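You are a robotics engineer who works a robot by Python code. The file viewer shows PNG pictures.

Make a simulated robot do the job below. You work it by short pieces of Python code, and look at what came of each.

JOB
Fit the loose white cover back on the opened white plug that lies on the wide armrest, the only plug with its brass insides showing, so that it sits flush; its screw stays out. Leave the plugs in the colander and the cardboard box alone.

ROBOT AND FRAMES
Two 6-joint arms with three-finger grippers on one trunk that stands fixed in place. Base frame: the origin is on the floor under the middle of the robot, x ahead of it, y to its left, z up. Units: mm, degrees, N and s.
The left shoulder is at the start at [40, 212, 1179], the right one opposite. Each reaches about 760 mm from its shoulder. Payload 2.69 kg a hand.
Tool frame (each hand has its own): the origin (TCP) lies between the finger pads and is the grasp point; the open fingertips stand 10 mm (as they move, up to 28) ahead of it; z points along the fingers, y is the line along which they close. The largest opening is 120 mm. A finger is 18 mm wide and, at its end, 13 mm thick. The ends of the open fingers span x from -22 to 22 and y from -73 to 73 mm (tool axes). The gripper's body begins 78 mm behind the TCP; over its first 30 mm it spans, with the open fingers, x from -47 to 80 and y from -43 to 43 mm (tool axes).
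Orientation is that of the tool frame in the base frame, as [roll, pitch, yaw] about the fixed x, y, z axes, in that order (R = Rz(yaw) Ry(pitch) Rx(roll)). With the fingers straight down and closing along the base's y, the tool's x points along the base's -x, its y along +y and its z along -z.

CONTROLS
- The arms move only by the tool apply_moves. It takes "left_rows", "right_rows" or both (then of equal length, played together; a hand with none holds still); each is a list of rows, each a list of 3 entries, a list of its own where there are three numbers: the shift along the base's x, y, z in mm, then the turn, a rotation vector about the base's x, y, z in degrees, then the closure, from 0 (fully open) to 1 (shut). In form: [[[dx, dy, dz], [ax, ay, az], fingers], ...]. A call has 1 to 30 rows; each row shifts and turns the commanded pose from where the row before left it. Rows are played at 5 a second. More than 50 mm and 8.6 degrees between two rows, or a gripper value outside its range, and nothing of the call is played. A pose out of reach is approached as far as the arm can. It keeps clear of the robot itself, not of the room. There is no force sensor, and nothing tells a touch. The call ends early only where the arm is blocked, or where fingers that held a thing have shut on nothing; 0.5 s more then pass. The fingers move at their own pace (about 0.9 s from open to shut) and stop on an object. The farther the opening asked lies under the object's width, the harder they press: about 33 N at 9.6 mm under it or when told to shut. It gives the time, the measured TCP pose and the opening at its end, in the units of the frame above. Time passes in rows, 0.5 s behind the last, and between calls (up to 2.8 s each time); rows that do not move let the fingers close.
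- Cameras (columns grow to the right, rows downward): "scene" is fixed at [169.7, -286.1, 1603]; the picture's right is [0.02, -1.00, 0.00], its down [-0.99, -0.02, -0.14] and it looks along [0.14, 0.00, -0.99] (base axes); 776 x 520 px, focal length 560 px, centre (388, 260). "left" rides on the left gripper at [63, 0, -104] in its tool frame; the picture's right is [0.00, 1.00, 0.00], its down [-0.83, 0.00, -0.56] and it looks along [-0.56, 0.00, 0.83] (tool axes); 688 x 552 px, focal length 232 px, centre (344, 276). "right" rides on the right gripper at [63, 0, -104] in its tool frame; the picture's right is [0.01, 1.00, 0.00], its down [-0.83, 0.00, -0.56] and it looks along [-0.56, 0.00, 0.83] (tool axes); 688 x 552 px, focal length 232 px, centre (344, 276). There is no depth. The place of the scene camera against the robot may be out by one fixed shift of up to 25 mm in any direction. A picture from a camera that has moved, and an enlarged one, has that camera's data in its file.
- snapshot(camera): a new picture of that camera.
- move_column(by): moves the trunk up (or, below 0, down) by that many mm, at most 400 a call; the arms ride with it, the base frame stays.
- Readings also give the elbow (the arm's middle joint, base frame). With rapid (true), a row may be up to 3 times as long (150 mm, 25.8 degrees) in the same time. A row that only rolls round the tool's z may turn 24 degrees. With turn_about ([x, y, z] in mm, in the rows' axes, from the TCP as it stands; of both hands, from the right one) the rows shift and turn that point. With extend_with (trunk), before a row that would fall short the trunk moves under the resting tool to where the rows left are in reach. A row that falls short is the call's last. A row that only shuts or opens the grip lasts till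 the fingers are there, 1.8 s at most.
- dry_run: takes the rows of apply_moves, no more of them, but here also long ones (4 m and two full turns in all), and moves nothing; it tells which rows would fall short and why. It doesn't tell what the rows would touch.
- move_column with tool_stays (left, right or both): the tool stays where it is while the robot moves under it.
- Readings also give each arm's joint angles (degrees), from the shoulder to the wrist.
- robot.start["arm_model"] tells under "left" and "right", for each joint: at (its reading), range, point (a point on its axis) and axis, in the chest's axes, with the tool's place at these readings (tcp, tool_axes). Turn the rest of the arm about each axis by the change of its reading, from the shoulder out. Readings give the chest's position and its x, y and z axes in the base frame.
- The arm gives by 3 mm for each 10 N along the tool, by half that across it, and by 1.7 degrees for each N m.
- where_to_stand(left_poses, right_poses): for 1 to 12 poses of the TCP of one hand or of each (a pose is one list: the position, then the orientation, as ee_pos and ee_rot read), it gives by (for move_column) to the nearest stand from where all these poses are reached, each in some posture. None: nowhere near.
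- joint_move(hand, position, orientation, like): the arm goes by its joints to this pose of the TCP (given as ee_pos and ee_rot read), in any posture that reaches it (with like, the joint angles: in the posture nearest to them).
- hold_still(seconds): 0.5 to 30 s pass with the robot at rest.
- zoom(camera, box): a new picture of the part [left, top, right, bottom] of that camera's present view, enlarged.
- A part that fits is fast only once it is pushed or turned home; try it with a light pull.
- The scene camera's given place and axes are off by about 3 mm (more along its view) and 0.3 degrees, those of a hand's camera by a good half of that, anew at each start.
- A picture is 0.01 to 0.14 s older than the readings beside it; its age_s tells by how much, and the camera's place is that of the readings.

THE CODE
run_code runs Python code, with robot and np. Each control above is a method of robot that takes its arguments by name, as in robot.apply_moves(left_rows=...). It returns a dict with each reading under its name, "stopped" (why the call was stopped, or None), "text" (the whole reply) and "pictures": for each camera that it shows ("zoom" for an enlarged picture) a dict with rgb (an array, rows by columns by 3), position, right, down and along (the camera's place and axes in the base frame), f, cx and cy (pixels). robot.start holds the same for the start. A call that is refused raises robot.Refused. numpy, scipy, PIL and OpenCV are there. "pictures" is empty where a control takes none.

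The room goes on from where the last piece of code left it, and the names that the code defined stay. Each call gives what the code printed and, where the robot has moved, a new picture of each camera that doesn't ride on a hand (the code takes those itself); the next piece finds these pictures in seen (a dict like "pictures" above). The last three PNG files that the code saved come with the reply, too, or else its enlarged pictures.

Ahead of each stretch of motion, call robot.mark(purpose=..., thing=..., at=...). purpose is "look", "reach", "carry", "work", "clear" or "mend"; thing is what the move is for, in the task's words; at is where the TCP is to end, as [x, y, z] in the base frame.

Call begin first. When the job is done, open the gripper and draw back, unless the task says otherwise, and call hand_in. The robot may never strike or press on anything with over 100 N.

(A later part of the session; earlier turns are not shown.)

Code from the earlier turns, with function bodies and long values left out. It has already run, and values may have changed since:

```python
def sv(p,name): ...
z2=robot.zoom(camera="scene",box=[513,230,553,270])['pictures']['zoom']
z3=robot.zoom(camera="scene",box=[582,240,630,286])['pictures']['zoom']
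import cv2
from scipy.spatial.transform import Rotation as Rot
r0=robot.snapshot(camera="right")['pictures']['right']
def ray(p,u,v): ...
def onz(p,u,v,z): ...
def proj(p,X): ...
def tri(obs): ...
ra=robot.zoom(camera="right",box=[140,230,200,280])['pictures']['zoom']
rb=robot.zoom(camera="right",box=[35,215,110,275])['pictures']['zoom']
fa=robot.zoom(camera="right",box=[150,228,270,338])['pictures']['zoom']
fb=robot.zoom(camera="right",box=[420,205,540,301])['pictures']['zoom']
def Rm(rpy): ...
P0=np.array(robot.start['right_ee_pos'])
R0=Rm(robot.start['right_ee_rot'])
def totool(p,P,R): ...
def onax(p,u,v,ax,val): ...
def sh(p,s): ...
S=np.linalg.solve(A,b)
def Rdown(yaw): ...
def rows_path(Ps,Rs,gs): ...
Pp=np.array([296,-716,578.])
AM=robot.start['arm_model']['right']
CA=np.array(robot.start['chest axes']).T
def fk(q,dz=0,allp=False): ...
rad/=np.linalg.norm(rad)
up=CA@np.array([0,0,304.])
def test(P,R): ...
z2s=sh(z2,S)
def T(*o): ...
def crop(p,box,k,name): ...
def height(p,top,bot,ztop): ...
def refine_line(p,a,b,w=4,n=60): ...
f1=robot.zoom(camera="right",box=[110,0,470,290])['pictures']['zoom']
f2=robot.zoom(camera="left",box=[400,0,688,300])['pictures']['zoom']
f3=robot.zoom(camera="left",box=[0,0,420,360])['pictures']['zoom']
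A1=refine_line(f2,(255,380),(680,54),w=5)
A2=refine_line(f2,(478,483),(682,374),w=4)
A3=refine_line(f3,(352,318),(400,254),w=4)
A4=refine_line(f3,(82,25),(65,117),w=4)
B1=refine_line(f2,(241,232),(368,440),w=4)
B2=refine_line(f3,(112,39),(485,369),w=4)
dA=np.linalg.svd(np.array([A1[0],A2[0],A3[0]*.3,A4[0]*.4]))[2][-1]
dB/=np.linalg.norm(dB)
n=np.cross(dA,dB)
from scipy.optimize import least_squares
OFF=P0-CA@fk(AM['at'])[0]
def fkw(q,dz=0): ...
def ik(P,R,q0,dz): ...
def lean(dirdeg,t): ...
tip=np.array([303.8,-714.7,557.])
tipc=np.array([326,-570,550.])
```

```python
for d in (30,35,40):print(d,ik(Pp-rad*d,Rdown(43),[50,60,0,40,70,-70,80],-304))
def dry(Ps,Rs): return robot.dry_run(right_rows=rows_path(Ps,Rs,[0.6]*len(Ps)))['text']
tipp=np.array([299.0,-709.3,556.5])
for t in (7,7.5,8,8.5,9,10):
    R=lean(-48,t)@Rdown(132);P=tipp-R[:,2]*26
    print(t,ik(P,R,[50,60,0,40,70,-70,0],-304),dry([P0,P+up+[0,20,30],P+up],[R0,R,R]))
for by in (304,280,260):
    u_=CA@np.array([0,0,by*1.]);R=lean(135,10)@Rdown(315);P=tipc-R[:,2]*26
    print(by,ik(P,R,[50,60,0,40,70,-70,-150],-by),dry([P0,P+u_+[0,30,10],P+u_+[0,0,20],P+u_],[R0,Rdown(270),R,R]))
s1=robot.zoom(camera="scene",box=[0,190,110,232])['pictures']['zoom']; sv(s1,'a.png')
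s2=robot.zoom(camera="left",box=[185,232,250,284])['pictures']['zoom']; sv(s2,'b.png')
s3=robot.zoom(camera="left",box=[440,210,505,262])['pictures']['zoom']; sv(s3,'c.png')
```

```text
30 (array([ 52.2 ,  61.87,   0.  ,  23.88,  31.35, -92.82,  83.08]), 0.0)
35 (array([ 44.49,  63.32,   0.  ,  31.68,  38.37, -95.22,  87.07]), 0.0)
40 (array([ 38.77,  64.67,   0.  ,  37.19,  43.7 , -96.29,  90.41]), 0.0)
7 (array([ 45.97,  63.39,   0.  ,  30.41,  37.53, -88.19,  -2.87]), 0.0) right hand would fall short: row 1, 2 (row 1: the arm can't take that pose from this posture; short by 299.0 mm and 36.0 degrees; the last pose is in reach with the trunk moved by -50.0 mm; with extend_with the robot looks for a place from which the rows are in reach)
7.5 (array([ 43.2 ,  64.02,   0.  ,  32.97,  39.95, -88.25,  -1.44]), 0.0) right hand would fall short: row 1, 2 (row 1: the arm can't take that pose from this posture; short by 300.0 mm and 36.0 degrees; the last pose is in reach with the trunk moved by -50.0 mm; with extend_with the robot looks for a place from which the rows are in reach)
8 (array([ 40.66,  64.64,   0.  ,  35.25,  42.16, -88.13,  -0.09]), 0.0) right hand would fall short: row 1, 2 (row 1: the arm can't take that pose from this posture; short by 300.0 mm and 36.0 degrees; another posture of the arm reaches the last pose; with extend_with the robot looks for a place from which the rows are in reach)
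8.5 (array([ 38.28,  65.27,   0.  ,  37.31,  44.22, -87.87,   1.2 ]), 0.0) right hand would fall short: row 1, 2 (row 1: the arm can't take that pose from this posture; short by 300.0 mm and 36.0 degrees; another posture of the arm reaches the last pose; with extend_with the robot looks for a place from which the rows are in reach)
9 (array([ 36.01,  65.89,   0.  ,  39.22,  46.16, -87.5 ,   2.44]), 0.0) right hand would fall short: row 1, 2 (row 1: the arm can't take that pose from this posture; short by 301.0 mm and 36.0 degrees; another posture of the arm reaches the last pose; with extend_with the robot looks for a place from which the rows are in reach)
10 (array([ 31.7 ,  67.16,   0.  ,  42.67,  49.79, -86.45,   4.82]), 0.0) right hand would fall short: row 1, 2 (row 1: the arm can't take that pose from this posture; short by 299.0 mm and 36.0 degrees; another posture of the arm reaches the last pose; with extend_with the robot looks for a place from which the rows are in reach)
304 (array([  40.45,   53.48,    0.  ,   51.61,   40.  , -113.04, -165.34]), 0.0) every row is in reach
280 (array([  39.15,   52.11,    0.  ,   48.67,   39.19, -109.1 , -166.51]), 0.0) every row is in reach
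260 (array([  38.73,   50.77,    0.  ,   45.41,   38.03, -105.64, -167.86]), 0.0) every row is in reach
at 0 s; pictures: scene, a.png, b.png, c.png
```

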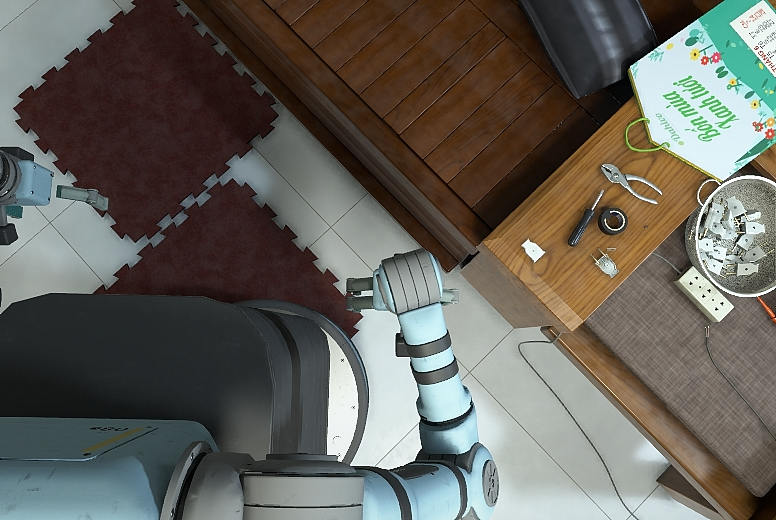

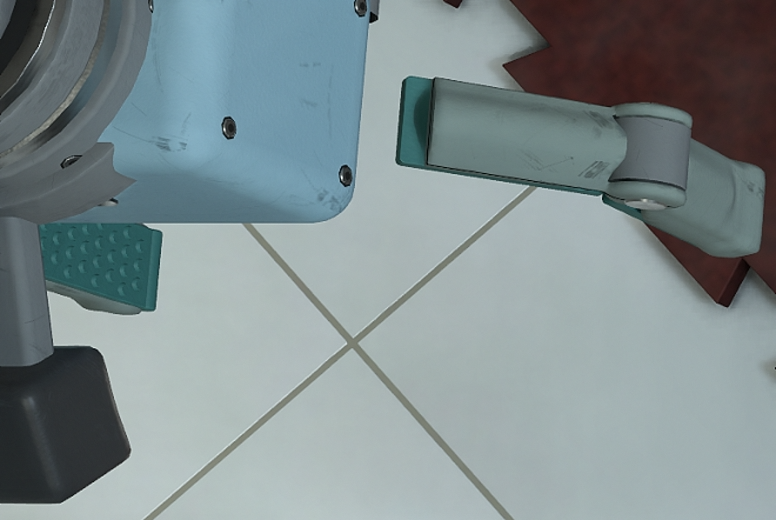

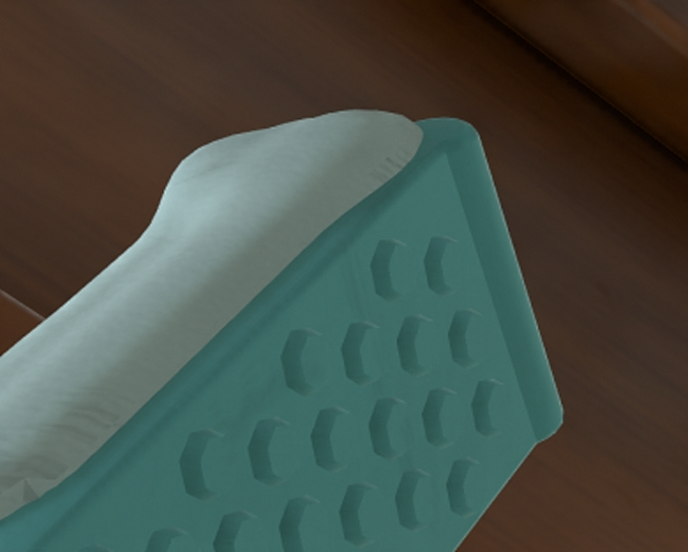

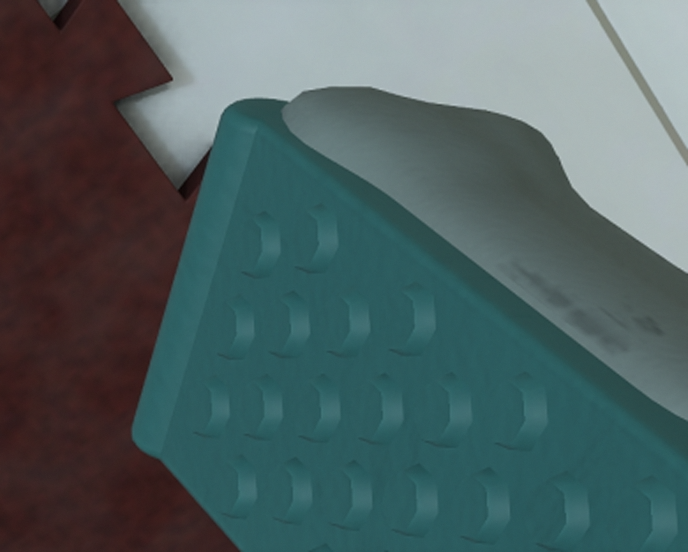

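```python
def prof(n,a=0.28):
    t=(np.arange(n*20)+.5)/(n*20);v=np.minimum(1,np.minimum(t,1-t)/a);v=v*v*(3-2*v)*.85+.15*np.sqrt(v)
    s=np.r_[0,np.cumsum(v)];return (s/s[-1])[::20]
def Rt(yaw,t): return lean(yaw+180,t)@Rdown(yaw)   # leaned about the closing line, camera side low
cmd={'P':P0.copy(),'R':R0.copy(),'g':0.0};log=[]
def play(Ps,Rs,gs):
    r=robot.apply_moves(right_rows=rows_path(Ps,Rs,gs))
    cmd.update(P=np.array(Ps[-1],float),R=Rs[-1],g=gs[-1]);rep(r);return r
def rep(r):
    global Pm,Rme
    Pm=np.array(r['right_ee_pos']);Rme=Rm(r['right_ee_rot']);log.append((cmd['P'].copy(),cmd['R'].copy(),r))
    print('stopped',r['stopped'],'pos',Pm,'rot',r['right_ee_rot'],'gap',r['right_finger_gap'],'\n err',Pm-cmd['P'],Rot.from_matrix(Rme@cmd['R'].T).as_rotvec(degrees=True),'q',r['right_joint angles'],r['trunk travel left (down, up)'])
def line(P,R,g,n):
    s=prof(n);rv=Rot.from_matrix(R@cmd['R'].T).as_rotvec()
    return [cmd['P']+(P-cmd['P'])*x for x in s],[Rot.from_rotvec(rv*x).as_matrix()@cmd['R'] for x in s],[cmd['g']+(g-cmd['g'])*x for x in s]
H1=np.array([322,-558,660.]);RH1=lean(-50,6)@Rdown(280)
print(ik(H1,RH1,[30,40,0,50,40,-70,-120],0),ik(H1,RH1,[30,40,0,50,40,-70,-120],-270))
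path=line(H1,RH1,0.52,17)
d=robot.dry_run(right_rows=rows_path(*path))['text'];print(d, max(np.linalg.norm(r[1]) for r in rows_path(*path)))
if 'every row' in d:
    robot.mark(purpose="reach",thing="loose white cover",at=[329,-573,576])
    play(*path)
    h0=robot.snapshot(camera="right")['pictures']['right'];sv(h0,'a.png');Ph0,Rh0=Pm,Rme
```

```text
(array([  18.57,   39.76,    0.  ,   43.39,   35.75,  -66.58, -127.95]), 0.0) (array([  14.12,   72.62,    0.  ,   88.88,   66.58, -100.68, -102.38]), 0.0)
every row is in reach 7.998939600471209
stopped None pos [ 321.6 -557.6  659.1] rot [-176.5, -5.5, -80.4] gap 57.9 
 err [-0.4  0.4 -0.9] [-0.22 -0.53 -0.22] q [17.4, 39.9, 0.0, 45.0, 36.0, -66.3, -126.9] [-306.0, 192.0]
at 4 s; pictures: scene, a.png
```

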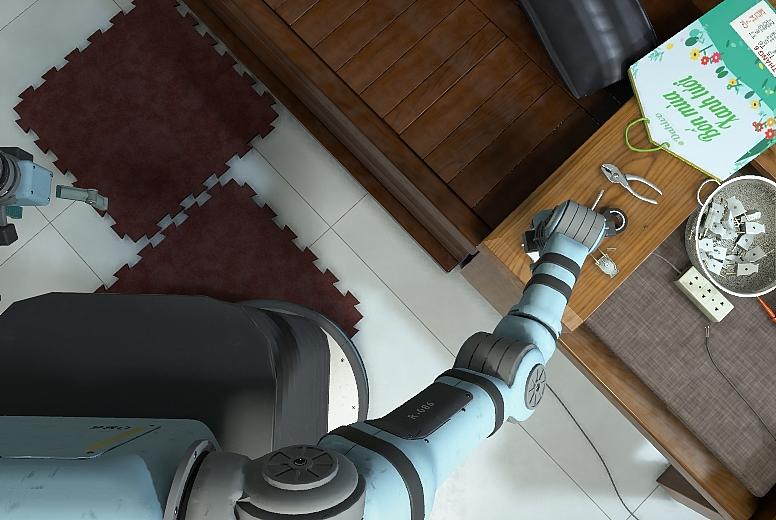

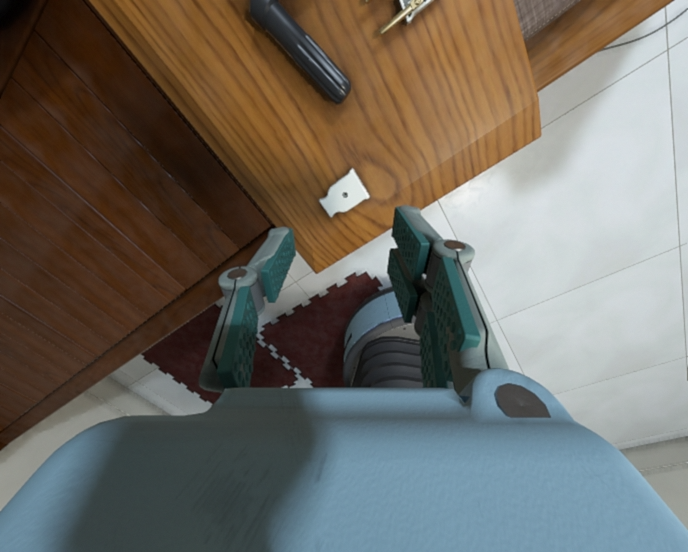

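```python
def zm(box,name=None,cam='right'):
    p=robot.zoom(camera=cam,box=box)['pictures']['zoom'];p['P']=Pm.copy();p['R']=Rme.copy();p['cP']=cmd['P'].copy();p['cR']=cmd['R'].copy()
    if name: sv(p,name)
    return p
c0=zm([305,160,385,224],'a.png');t0=zm([260,180,440,324],'b.png')
r=robot.move_column(by=-270,tool_stays="right");rep(r);print(r['text'])
c1=zm([305,160,385,224],'c.png');t1=zm([260,180,440,324])
for p in (c0,c1):
    q=totool(p,p['P'],p['R']);print(q['position'],q['right']*100,q['along']*100)
```

```text
stopped None pos [ 321.8 -556.5  659.6] rot [-175.8, -5.5, -80.5] gap 57.9 
 err [-0.2  1.5 -0.4] [-0.1  -1.22 -0.25] q [9.4, 76.6, 0.0, 91.0, 70.8, -95.5, -99.7] [-36.0, 462.0]
t: 8.2
left_ee_pos: [352.5, 214.4, 487.4]
left_ee_rot: [-179.6, 0.2, -178.5]
left_finger_gap: 120.0
left_joint angles: [12.6, 3.6, 0.0, 99.1, 5.6, -112.4, 2.8]
left_elbow: [130.4, 230.8, 626.2]
right_ee_pos: [321.8, -556.5, 659.6]
right_ee_rot: [-175.8, -5.5, -80.5]
right_finger_gap: 57.9
right_joint angles: [9.4, 76.6, 0.0, 91.0, 70.8, -95.5, -99.7]
right_elbow: [79.7, -498.2, 844.6]
trunk travel left (down, up): [-36.0, 462.0]
chest position: [-14.7, -18.9, 912.6]
chest axes: [[0.9999, -0.0001, 0.0154], [-0.0003, 0.9998, 0.0216], [-0.0154, -0.0216, 0.9996]]
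[  63.74   -1.69 -102.95] [  0.62 100.    -0.04] [-55.48   0.37  83.2 ]
[  63.96   -0.42 -102.48] [  0.66 100.    -0.11] [-55.71   0.44  83.04]
at 8 s; pictures: scene, a.png, b.png, c.png
```

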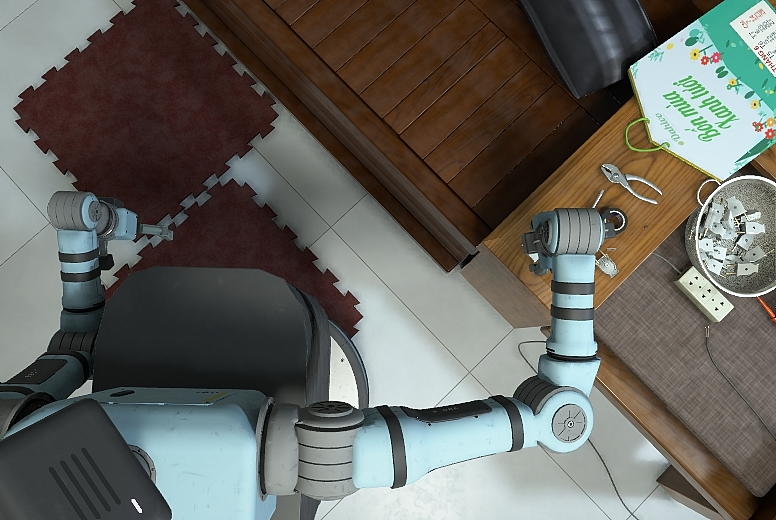

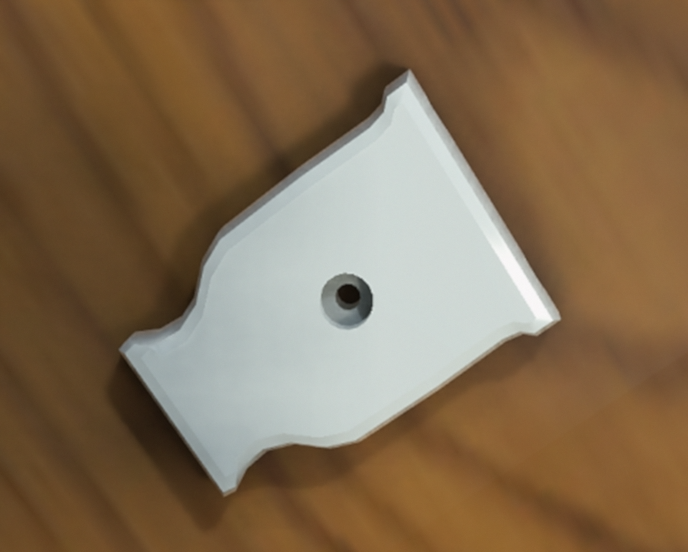

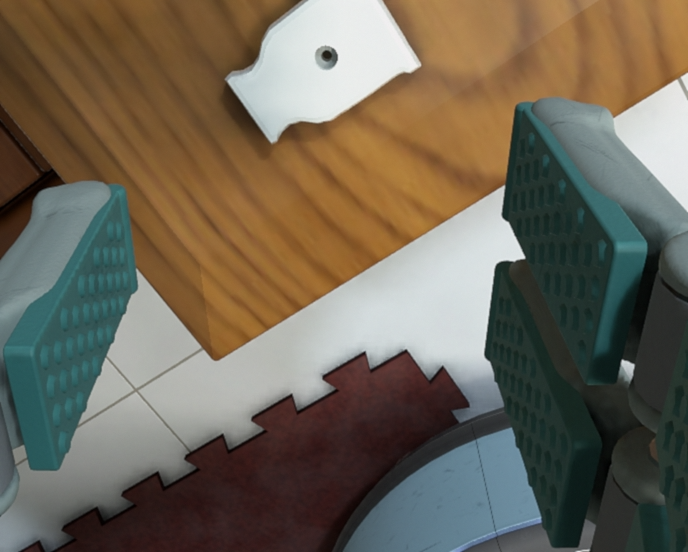

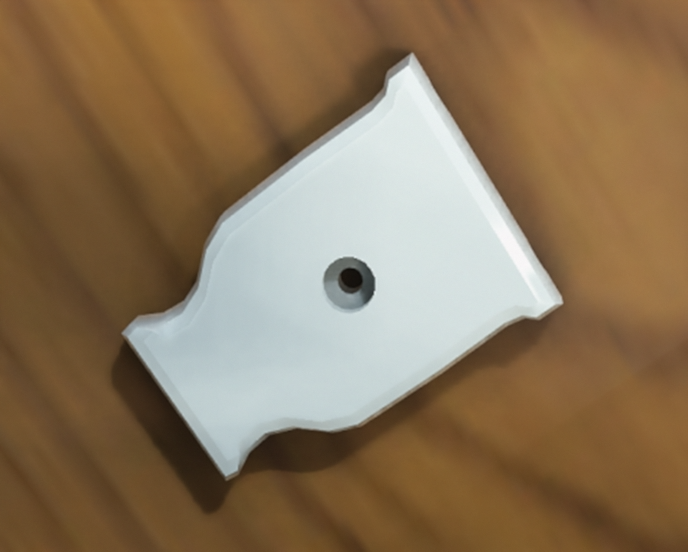

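```python
print(onz(c0,347,301,552.5),onz(c1,349.5,284.5,552.5))
print('hole',T((c0,347,301),(ra,363.5,307)),T((c1,349.5,284.5),(ra,363.5,307)))
print('front far corner',T((c0,408,82),(ra,199,291)),T((c1,411,65),(ra,199,291)))
for nm,p,pts in [('c0',c0,[(408,82),(551,322),(125,354),(226,494)]),('c1',c1,[(411,65),(554,305),(128,337),(228,478)]),('sc',z2s,[(546,291),(413,419),(327,116),(239,203)])]:
    X=np.array([onz(p,*uv,552.5) for uv in pts]);ax=(X[0]+X[1]-X[2]-X[3])/2
    print(nm,X.mean(0),'len',np.linalg.norm(ax),'yaw',np.degrees(np.arctan2(ax[1],ax[0])),np.linalg.norm(X[0]-X[1]),np.linalg.norm(X[2]-X[3]))
ta1=zm([255,215,315,275],'a.png');tb1=zm([370,198,440,285],'b.png')
crop(c1,(100,30,600,500),2,'c.png')
```

```text
[ 331.49 -575.94  552.5 ] [ 331.57 -576.19  552.5 ]
hole (array([ 330.18, -575.75,  546.37]), 1.67) (array([ 330.32, -575.96,  546.13]), 1.67)
front far corner (array([ 327.98, -597.64,  545.69]), 1.67) (array([ 328.08, -597.8 ,  545.53]), 1.67)
c0 [ 333.5  -573.82  552.5 ] len 38.70291076624016 yaw -134.74643704195614 27.084884178062698 17.821653649311077
c1 [ 333.57 -574.09  552.5 ] len 38.64845355835231 yaw -134.7797710217078 26.905295757950213 17.76054156666914
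sc [ 328.76 -567.94  552.5 ] len 39.76753214909596 yaw -135.0767556086868 27.403816354532527 18.444906089975365
at 8 s; pictures: a.png, b.png, c.png
```

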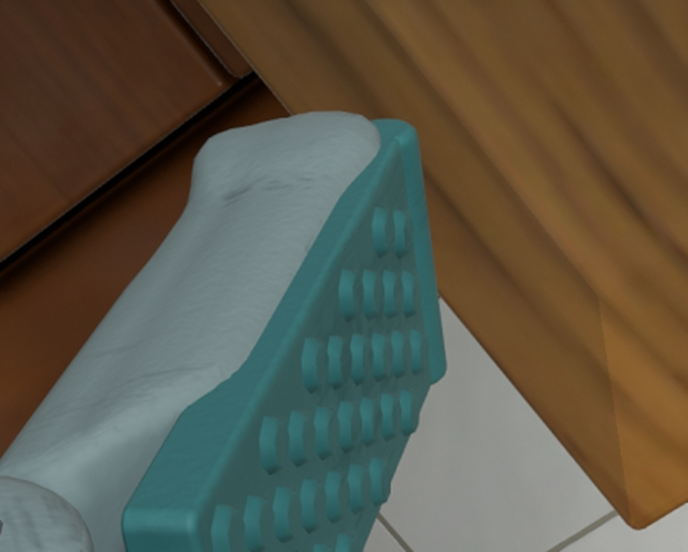

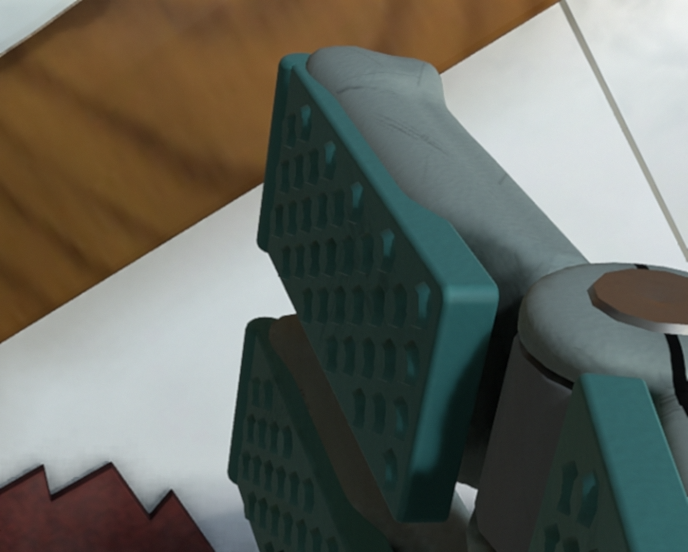

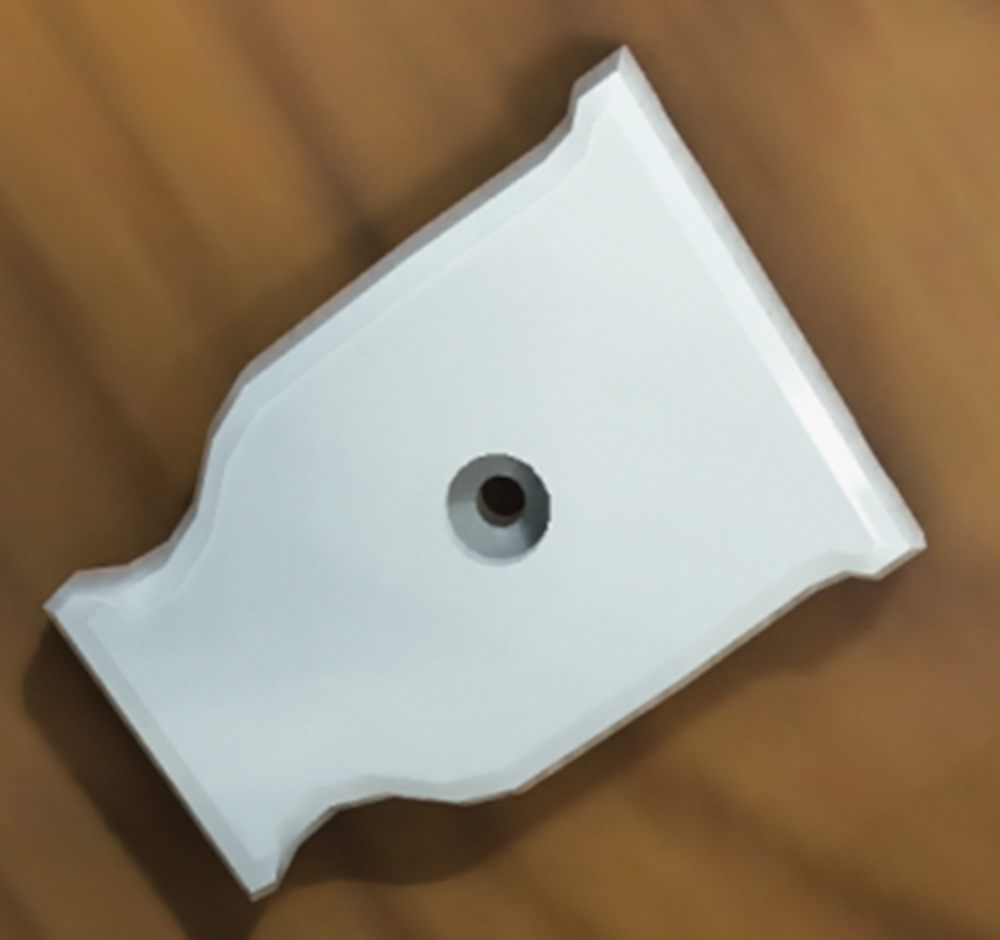

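```python
def Rc(p):
    M=np.stack([p['right'],p['down'],p['along']],1);U,_,Vt=np.linalg.svd(M);return U@Vt
for p in (r0,ra,rb,fa,fb,f1): p['P']=P0;p['R']=R0
views=[ra,c0,c1]
camP=np.mean([p['R'].T@(p['position']-p['P']) for p in views],0);camR=Rot.from_matrix([p['R'].T@Rc(p) for p in views]).mean().as_matrix()
print(camP)
camP=np.array([63.4,-0.45,-103.55])
def fix(p,x):
    # x: offset (tool axes) and rotation (camera axes, deg) of the true camera
    R=Rc(p);Rtool=R@camR.T;R2=R@Rot.from_rotvec(np.radians(x[3:6])).as_matrix();q=dict(p)
    q.update(position=p['position']+Rtool@x[:3],right=R2[:,0],down=R2[:,1],along=R2[:,2],TP=p['position']-Rtool@camP,TR=Rtool);return q
def intool(p,x):
    q=fix(p,x);return totool(q,q['TP'],q['TR'])
tips=[(fa,434,65,8.7,-1,0),(fa,478,208,-8.7,-1,0),(fb,249,73,21.7,1,0),(fb,195,260,4.3,1,0),(fb,172,331,-4.3,1,0),(fb,128,482,-21.7,1,0),
(ta1,414,123,8.7,-1,1),(ta1,444,378,-8.7,-1,1),(tb1,280,57,21.7,1,1),(tb1,258,247,4.3,1,1),(tb1,246,322,-4.3,1,1),(tb1,229,479,-21.7,1,1)]
gaps=[120,57.8]
def res(x,multi=True):
    r=[]
    for p,u,v,X,s,k in tips:
        q=intool(p,x);o,d=ray(q,u,v);W=np.array([X,s*(gaps[k]/2+x[8]),x[6+k]]);r+=list(np.cross(W-o,d)/0.2)
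    r+=list(x[:3]/1.7)+list(x[3:6]/0.17)+[(x[6]-9.8)/0.35,x[8]/0.5]
    if multi:
        for obs in [[(c0,347,301),(c1,349.5,284.5),(ra,363.5,307)]]:
            o2=[(fix(p,x),u,v) for p,u,v in obs];X,_=tri(o2)
            for p,u,v in o2: o,d=ray(p,u,v);r+=list(np.cross(X-o,d)/0.4)
    return np.array(r)
for m in (False,True):
    s=least_squares(res,np.r_[np.zeros(6),10,24,0],args=(m,));XC=s.x;print(XC,s.cost,np.sqrt(np.diag(np.linalg.inv(s.jac.T@s.jac))))
    print(T((fix(c0,XC),347,301),(fix(ra,XC),363.5,307)))
print(s.fun[:36].reshape(-1,3)*.2)
```

```text
[  63.89   -0.93 -103.06]
[-2.05  1.11  1.87  0.02 -0.03  0.04  9.72 26.02  0.07] 20.204998210975322 [0.34 0.41 0.52 0.16 0.15 0.07 0.34 0.45 0.15]
(array([ 329.91, -573.91,  546.05]), 0.54)
[-1.96  0.81  2.04 -0.06  0.09  0.04  9.71 25.93  0.03] 20.98633939728977 [0.33 0.32 0.5  0.14 0.11 0.07 0.34 0.44 0.14]
(array([ 330.11, -573.53,  545.81]), 0.14)
[[-0.06  0.   -0.03]
 [-0.17 -0.18 -0.2 ]
 [ 0.18  0.17 -0.03]
 [-0.   -0.37  0.2 ]
 [ 0.11  0.32 -0.11]
 [-0.01 -0.38  0.19]
 [ 0.07  0.45  0.13]
 [ 0.17 -0.38  0.01]
 [ 0.04  0.25 -0.04]
 [-0.16 -0.18 -0.03]
 [ 0.04  0.48 -0.09]
 [-0.23 -0.16 -0.11]]
at 8 s; pictures: none, as the robot has not moved
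```

```python
ZT=545.8
Hh=onz(fix(c1,XC),349.5,284.5,ZT)
Xc=np.array([onz(fix(c1,XC),*uv,ZT) for uv in [(411,65),(554,305),(128,337),(228,478)]]);CC=Xc.mean(0);ax=(Xc[0]+Xc[1]-Xc[2]-Xc[3])/2
print(Hh,CC,np.linalg.norm(ax),np.degrees(np.arctan2(ax[1],ax[0])))
S2=S+Hh-onz(z2s,397,269,ZT);print(S2)
z3s=sh(z3,S2)
Xp=np.array([onz(z3s,*uv,ZT) for uv in [(391,152),(268,262),(537,351),(457,425)]]);ax=(Xp[0]+Xp[1]-Xp[2]-Xp[3])/2
print(Xp,Xp.mean(0),np.linalg.norm(ax),np.degrees(np.arctan2(ax[1],ax[0])))
print('boss',onz(z3s,401,285,ZT),onz(fix(rb,XC),301,258,ZT),T((z3s,401,285),(fix(rb,XC),301,258)))
PC=Xp.mean(0)
for t in (8.5,9,9.5,10,10.5):
    R=Rt(132,t);P=PC+[0,0,22*np.sin(np.radians(t))]-R[:,2]*27.7
    print(t,ik(P,R,[50,60,0,40,70,-70,0],-305),ik(P-[0,0,6],R,[50,60,0,40,70,-70,0],-305)[0][3])
    print(dry([cmd['P'],(cmd['P']+P)/2+[0,0,20],P+[0,20,50],P+[0,0,35],P+[0,0,29]],[cmd['R'],Rdown(200),R,R,R]))
```

```text
[ 330.38 -573.7   545.8 ] [ 332.41 -571.56  545.8 ] 39.44077845310209 -134.7745256057092
[-12.28 -14.43  -7.07]
[[ 327.95 -711.3   545.8 ]
 [ 308.87 -690.07  545.8 ]
 [ 294.78 -734.54  545.8 ]
 [ 282.05 -720.73  545.8 ]] [ 303.41 -714.16  545.8 ] 40.326967185810894 41.949525553811476
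boss [ 305.44 -712.2   545.8 ] [ 305.55 -712.59  545.8 ] (array([ 305.36, -712.04,  546.24]), 0.02)
8.5 (array([ 45.95,  63.01,   0.  ,  29.36,  37.46, -85.65,  -3.26]), 0.0) 27.93832956750337
right hand would fall short: row 3, 4 (row 3: the arm is stretched; short by 3.0 mm and 0.0 degrees; no clear posture reaches the last pose from here; it does with the tool turned by [-11.0, -10.0, 0.0] degrees about the base axes; with extend_with the robot looks for a place from which the rows are in reach)
9 (array([ 43.08,  63.65,   0.  ,  32.07,  39.9 , -85.79,  -1.77]), 0.0) 30.85217962741247
every row is in reach
9.5 (array([ 40.47,  64.28,   0.  ,  34.46,  42.11, -85.73,  -0.38]), 0.0) 33.36728953296496
every row is in reach
10 (array([ 38.05,  64.91,   0.  ,  36.61,  44.15, -85.52,   0.94]), 0.0) 35.61126762366105
every row is in reach
10.5 (array([ 35.76,  65.54,   0.  ,  38.59,  46.07, -85.19,   2.2 ]), 0.0) 37.65517146166732
every row is in reach
at 8 s; pictures: scene
```

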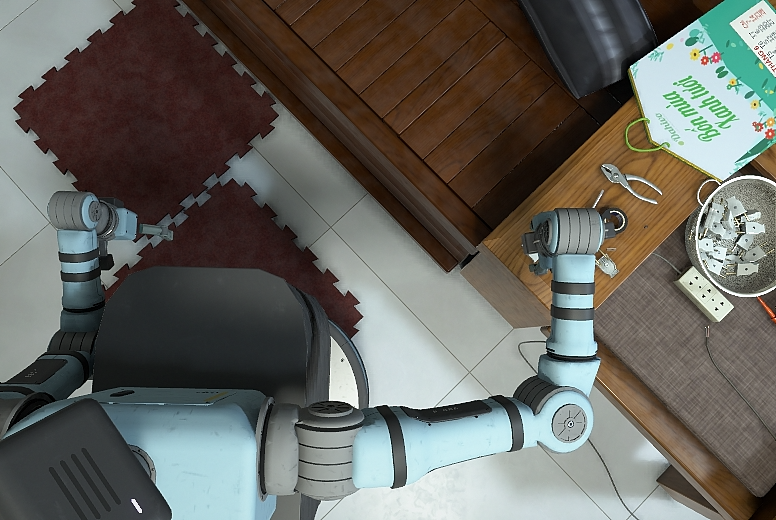

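```python
q=fix(c1,XC);print(q['TP']-cmd['P'],Rot.from_matrix(q['TR']@cmd['R'].T).as_rotvec(degrees=True))
q0_=fix(c0,XC);print(q0_['TP']-cmd['P'],Rot.from_matrix(q0_['TR']@cmd['R'].T).as_rotvec(degrees=True))
cmd['P']=q['TP'].copy();cmd['R']=q['TR'].copy()
LEAN=9.5;RG=Rt(315.2,LEAN)
PG=np.array([CC[0],CC[1],ZT-6.5+22*np.sin(np.radians(LEAN))])-RG[:,2]*27.7
print(PG,ik(PG,RG,[50,60,0,40,70,-70,-150],-270))
path=line(PG+[0,0,14],RG,1-52/120,10)
d=robot.dry_run(right_rows=rows_path(*path)+[[[0,0,-16],[0,0,0],0.6]])['text'];print(d)
if 'every row' in d:
    robot.mark(purpose="reach",thing="loose white cover",at=[float(x) for x in PG])
    play(*path)
    c2=zm([280,175,410,279],'a.png');t2=zm([200,110,490,342],'b.png')
    q=fix(c2,XC);print(q['TP']-cmd['P'],Rot.from_matrix(q['TR']@cmd['R'].T).as_rotvec(degrees=True))
```

```text
[-0.25  0.96 -1.35] [-0.05 -1.15 -0.18]
[ 0.87  0.06 -1.47] [-0.31 -0.53 -0.17]
[ 335.66 -574.78  570.25] (array([  41.16,   50.15,    0.  ,   43.61,   35.88, -105.47, -168.98]), 0.0)
every row is in reach
stopped None pos [ 336.4 -574.8  583.8] rot [179.6, 9.5, -44.5] gap 52.1 
 err [ 0.74 -0.02 -0.45] [-0.28  0.28  0.37] q [41.1, 50.9, 0.0, 47.2, 36.5, -108.7, -167.6] [-36.0, 462.0]
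[ 1.24  1.81 -0.52] [-0.24  0.33  0.28]
at 11 s; pictures: scene, a.png, b.png
```

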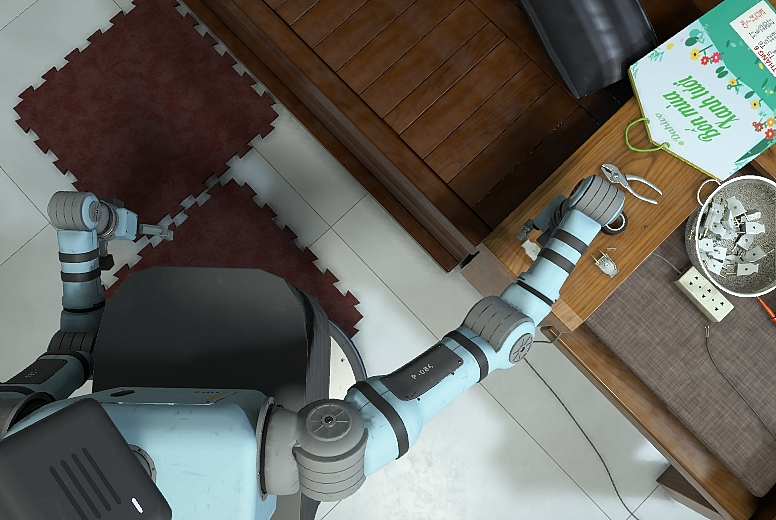

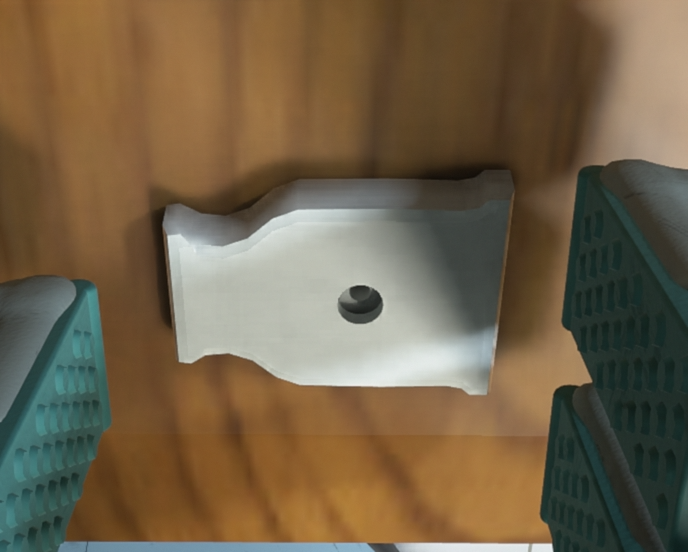

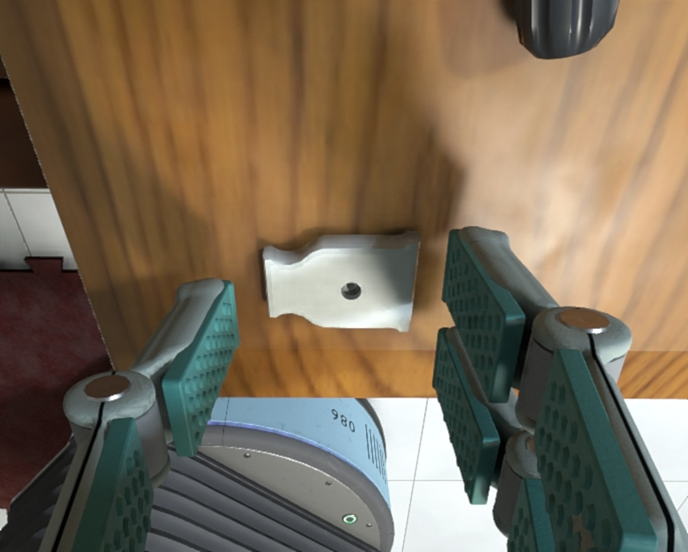

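```python
for a in [(c0,347,301),(c1,349.5,284.5),(ra,363.5,307)]:
    print(T((fix(a[0],XC),a[1],a[2]),(fix(c2,XC),360.5,304)))
print(T((sh(z2,S2),397,269),(fix(c2,XC),360.5,304)))
c2b=zm([305,200,385,264],'a.png')
sg=zm([505,212,565,280],'b.png',cam='scene')
```

```text
(array([ 330.51, -572.88,  545.6 ]), 0.6)
(array([ 330.68, -573.12,  545.99]), 0.67)
(array([ 330.37, -572.92,  546.01]), 0.71)
(array([ 330.7 , -573.1 ,  546.47]), 0.61)
at 11 s; pictures: a.png, b.png
```

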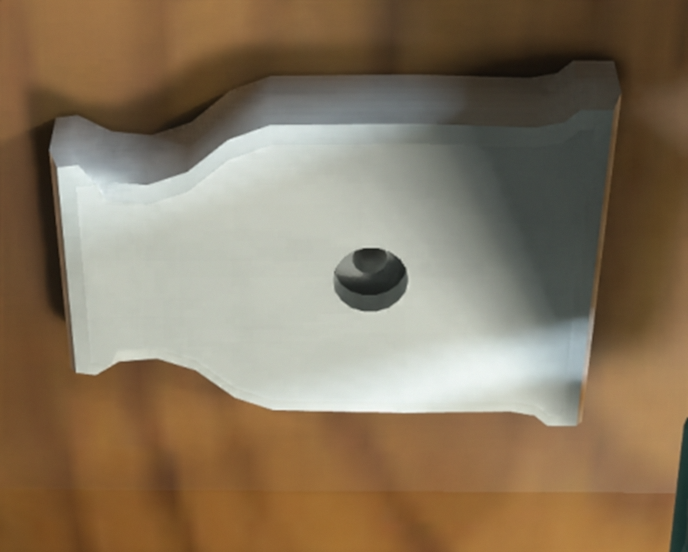

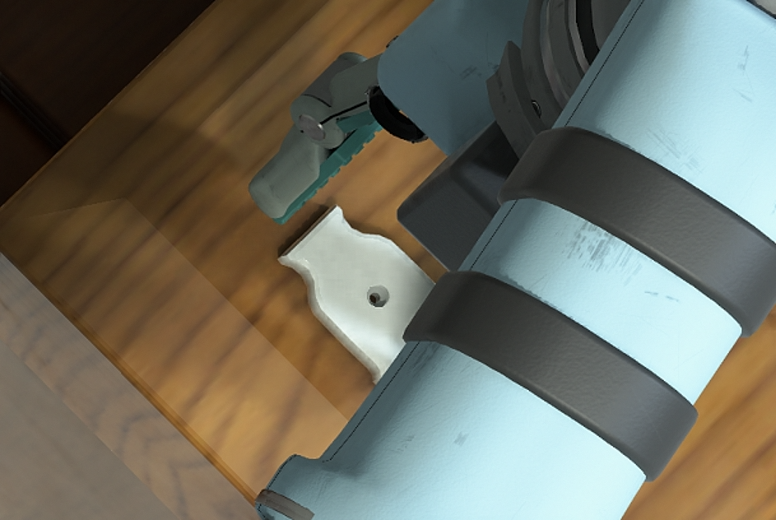

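```python
# cover frame: a front, b = up x a ; origin at hole on the top face. at pick-up a=-135deg, b=-45deg (camera side)
names=['Ft','Fm','Fb','Tt','Tm','Tb','St','Sb']
L0=np.array([[17,13.7,-.7],[17.3,14.5,-2],[17.3,14.5,-6.5],[-23,9,-.7],[-23.3,10,-2],[-23.3,10,-6.5],[-8,11.7,-.7],[-8,12.5,-6.5]])
obsC=[(fix(c2b,XC),[('H',0,371,279.5),('Fb',1,614,61),('Fm',1,621,94),('Ft',1,614,110),('Sb',1,273,76),('St',1,268,125),('Tb',1,56,118),('Tm',1,50,150),('Tt',1,57,167),('Tt',-1,77,374),('St',-1,275,410),('Ft',-1,578,425)]),
(fix(c1,XC),[('H',0,349.5,284.5),('Ft',1,409,65),('Fm',1,412.5,53),('Fm',-1,563.5,302),('Ft',-1,555,304),('Tt',1,129,337),('Tm',1,121.5,333.5),('Tt',-1,226.5,476),('Tm',-1,228,479.5),('St',1,222,223)]),
(sh(z2,S2),[('H',0,397,269),('Fm',1,549,290),('Fm',-1,411,424),('Fb',-1,402,428),('Tb',-1,227,207),('Tm',1,328,115)]),
(fix(ra,XC),[('H',0,363.8,307),('Ft',-1,285,163),('Fm',-1,288,152.5),('Fb',-1,311,137.5),('Ft',1,199,292)])]
def rz(a): return Rot.from_euler('z',a,degrees=True).as_matrix()
def resC(x):
    L=dict(zip(names,x[:24].reshape(8,3)));L['H']=np.zeros(3);r=[]
    for i,(p,ob) in enumerate(obsC):
        t=x[24+4*i:28+4*i]
        for n,s,u,v in ob:
            W=Hh+t[:3]+rz(-135+t[3])@(L[n]*[1,s,1]);o,d=ray(p,u,v);r+=list(np.cross(W-o,d)/(0.1 if i<2 else 0.2))
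        r+=list(t/[1,1,1,.5])
    for a,b in(('Fm','Fb'),('Tm','Tb')): r+=list((L[a]-L[b])[:2]/0.1)
    r+=[(L['Sb'][2]-L['Fb'][2])/.05,(L['Tb'][2]-L['Fb'][2])/.05,(L['Tt'][2]-L['Ft'][2])/.1,(L['St'][2]-L['Ft'][2])/.1,(L['Tm'][2]-L['Fm'][2])/.1]
    return np.array(r)
s=least_squares(resC,np.r_[L0.ravel(),np.zeros(16)]);print(s.cost)
LM=dict(zip(names,s.x[:24].reshape(8,3)));LM['H']=np.zeros(3)
for k,v in LM.items():print(k,v)
print(s.x[24:].reshape(4,4))
tC=s.x[24:28];q=fix(c2b,XC)
ac=(LM['Fb'][0]+LM['Tb'][0])/2
cen=Hh+tC[:3]+rz(-135+tC[3])@np.array([ac,0,LM['Fb'][2]]);print('bottom centre',cen,'yaw',-135+tC[3])
print('tip centre',q['TP']+q['TR'][:,2]*27.7,'low corner',q['TP']+q['TR']@[22,20,27.7],Rot.from_matrix(q['TR']).as_euler('xyz',degrees=True))
qt=intool(c2,XC)
for u,v,X in[(97,285,8.7),(110,425,-8.7),(579,171,21.7),(562,324,4.3),(555,390,-4.3),(541,517,-21.7)]:print(onax(qt,u,v,0,X))
```

```text
10.199708352141402
Ft [16.77 13.76 -0.38]
Fm [17.46 14.34 -1.73]
Fb [17.42 14.33 -6.55]
Tt [-22.68   8.95  -0.4 ]
Tm [-23.26   9.56  -1.76]
Tb [-23.29   9.56  -6.55]
St [-7.46 12.42 -0.39]
Sb [-7.27 13.   -6.55]
H [0. 0. 0.]
[[ 0.53  1.22  0.24  0.26]
 [ 0.02 -0.06  0.39  0.17]
 [-0.07 -0.1  -0.07 -0.33]
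 [-0.34  0.01 -0.11 -0.02]]
bottom centre [ 332.97 -570.39  539.49] yaw -134.74283959678732
tip centre [ 333.48 -569.88  556.42] low corner [ 334.91 -599.37  552.9 ] [179.6    9.56 -44.59]
[  8.7  -25.86  26.67]
[ -8.7  -26.08  26.34]
[21.7  25.96 26.42]
[ 4.3  26.08 26.66]
[-4.3  26.27 27.24]
[-21.7   26.25  26.75]
at 11 s; pictures: none, as the robot has not moved
```

```python
def rel(dP,rv,g,n,about=(0,0,27.7)):
    # shift of the point `about` (tool frame) and a turn round it
    R=Rot.from_rotvec(np.radians(rv)).as_matrix()@cmd['R'];a=np.array(about,float)
    return line(cmd['P']+cmd['R']@a+np.array(dP,float)-R@a,R,g,n)
rv=Rot.from_matrix(Rt(315.26,9.5)@q['TR'].T).as_rotvec(degrees=True);print(rv)
dP=np.array([-.5,-.5,-13.5])+0.7*np.array([.707,-.707,0])
play(*rel(dP,rv,1-47/120,5))
c3=zm([280,175,410,300],'a.png');t3=zm([200,110,490,342],'b.png')
sg3=zm([505,222,560,280],'c.png',cam='scene')
q=fix(c3,XC);print('tip centre',q['TP']+q['TR'][:,2]*27.7,'low corner',q['TP']+q['TR']@[22,20,27.7],Rot.from_matrix(q['TR']).as_euler('xyz',degrees=True))
```

```text
[ 0.24 -0.33 -0.22]
stopped None pos [ 336.8 -574.2  570.8] rot [179.8, 9.4, -44.7] gap 49.0 
 err [1.32 1.7  0.04] [-0.45  0.39  0.35] q [40.9, 50.2, 0.0, 44.6, 35.9, -106.0, -168.6] [-36.0, 462.0]
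tip centre [ 333.37 -571.12  544.49] low corner [ 334.74 -600.61  540.98] [179.81   9.35 -44.71]
at 13 s; pictures: scene, a.png, b.png, c.png
```

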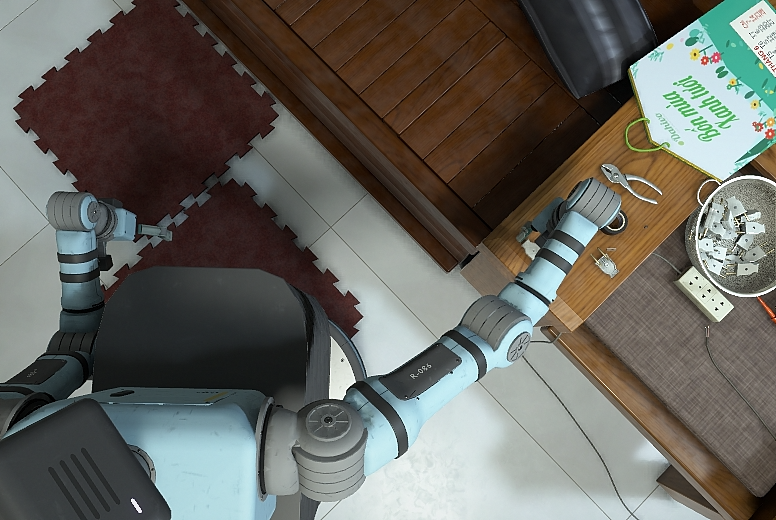

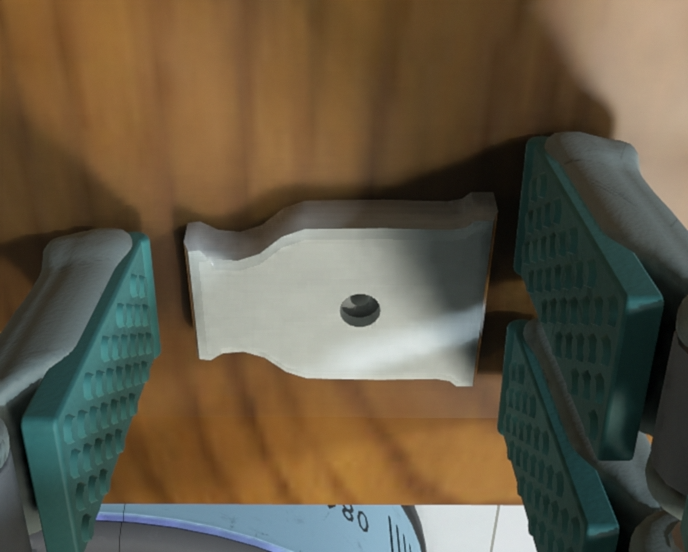

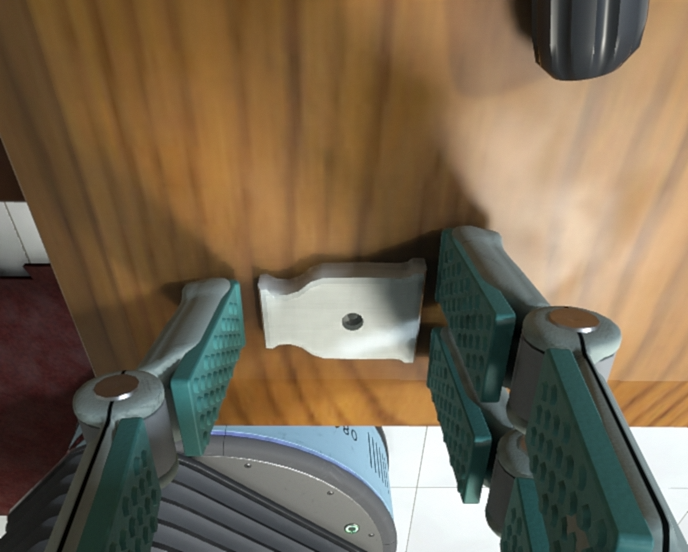

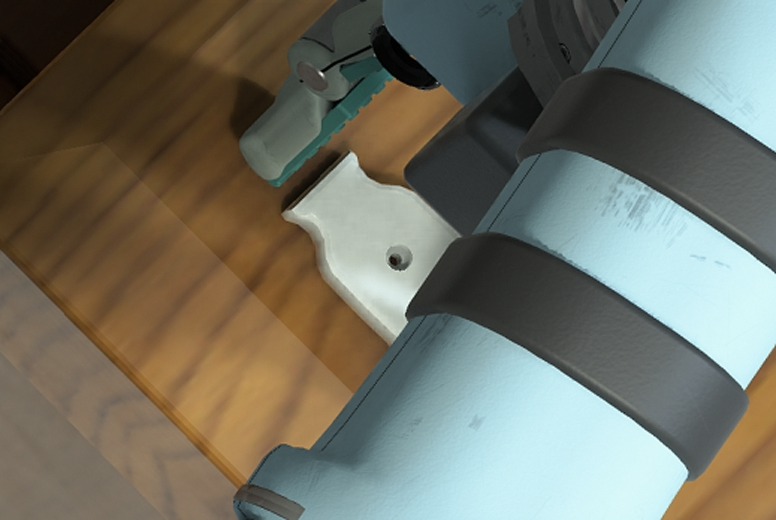

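```python
c3b=zm([305,212,385,276],'a.png')
sg3b=zm([515,229,540,252],'b.png',cam='scene')
# table-plane homography between the two hand pictures gives the true step
def match(p1,p2,m1,m2):
    sift=cv2.SIFT_create(contrastThreshold=0.01);g=lambda p:cv2.cvtColor(p['rgb'],cv2.COLOR_RGB2GRAY)
    k1,d1=sift.detectAndCompute(g(p1),m1);k2,d2=sift.detectAndCompute(g(p2),m2)
    ms=[a for a,b in cv2.BFMatcher().knnMatch(d1,d2,k=2) if a.distance<.75*b.distance]
    return np.array([k1[m.queryIdx].pt for m in ms]),np.array([k2[m.trainIdx].pt for m in ms])
print(onz(fix(c3,XC),360.5,310.5,546.04),onz(fix(c2,XC),360.5,304,546.04))
```

```text
[ 329.58 -572.73  546.04] [ 330.96 -572.51  546.04]
at 13 s; pictures: a.png, b.png
```

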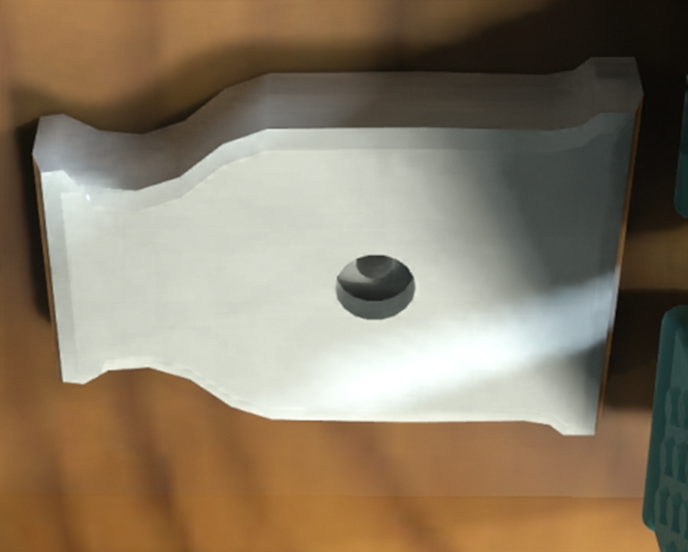

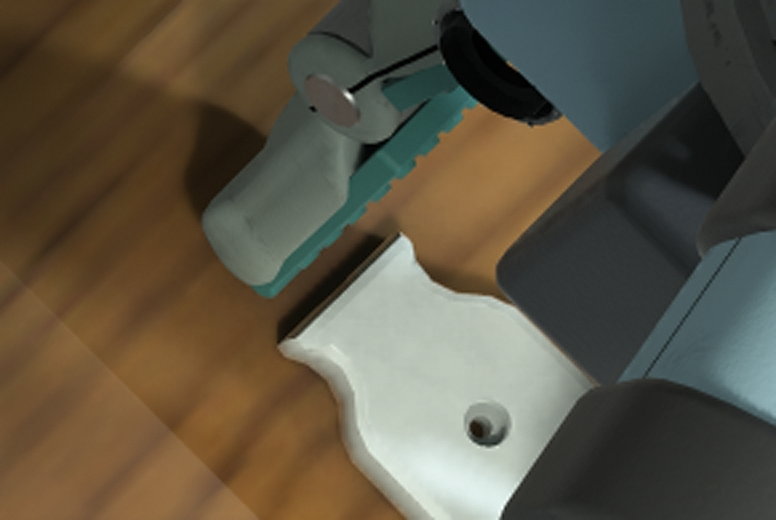

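```python
ob3=[('H',0,375.5,287),('Fb',1,635,58),('Fm',1,643,96),('Ft',1,635,113),('Sb',1,270,73),('St',1,266,128),('Tb',1,40,117),('Tm',1,33,153),('Tt',1,41,172),('Tt',-1,64,382),('St',-1,273,419),('Ft',-1,595,434)]
HW=np.array([330.5,-573.0,546.0]);YC=-134.75
qt=intool(c3b,XC);TR=fix(c3b,XC)['TR']
sgs=sh(sg3b,S2);sgs=sh(sgs,HW-onz(sgs,488,424,HW[2]))
def f(x,ws):
    r=[]
    for n,s,u,v in ob3:
        W=TR.T@(HW+rz(YC+x[3])@(LM[n]*[1,s,1])-x[:3]);o,d=ray(qt,u,v);r+=list(np.cross(W-o,d)/.1)
    o,d=ray(sgs,273,297);r+=list(np.cross(x[:3]+TR@[-8.7,-24.6,26.9]-o,d)*ws)
    return r
for ws in(0,5):
    s=least_squares(f,np.r_[Pm,0],args=(ws,));print(s.x,s.cost,'low corner above table',(s.x[:3]+TR@[22,20,27.7])[2]-(HW[2]-6.55),'cover centre in tool',TR.T@(HW+rz(YC)@[ac,0,-2]-s.x[:3]))
```

```text
[ 336.9  -573.97  570.71   -0.04] 2.5822812898414074 low corner above table 0.4230781840004738 cover centre in tool [-0.82  0.79 27.21]
[ 337.01 -574.08  570.95   -0.04] 4.78926008331628 low corner above table 0.6584816228171348 cover centre in tool [-0.94  0.79 27.47]
at 13 s; pictures: none, as the robot has not moved
```

```python
Ps,Rs,gs=rel([-.55,-.55,-.6],[0,0,0],cmd['g'],1)
Ps+=[Ps[-1]]*2;Rs+=[Rs[-1]]*2;gs+=[1-35/120]*2
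play(Ps,Rs,gs)
c4=zm([280,175,410,300],'a.png');c4b=zm([305,212,385,276],'b.png');sg4=zm([515,229,540,252],'c.png',cam='scene')
```

```text
stopped None pos [ 336.5 -575.5  571.9] rot [179.7, 9.3, -44.9] gap 40.9 
 err [1.57 0.95 1.74] [-0.59  0.39  0.16] q [41.3, 50.2, 0.0, 43.9, 35.4, -105.6, -168.8] [-36.0, 462.0]
at 14 s; pictures: scene, a.png, b.png, c.png
```

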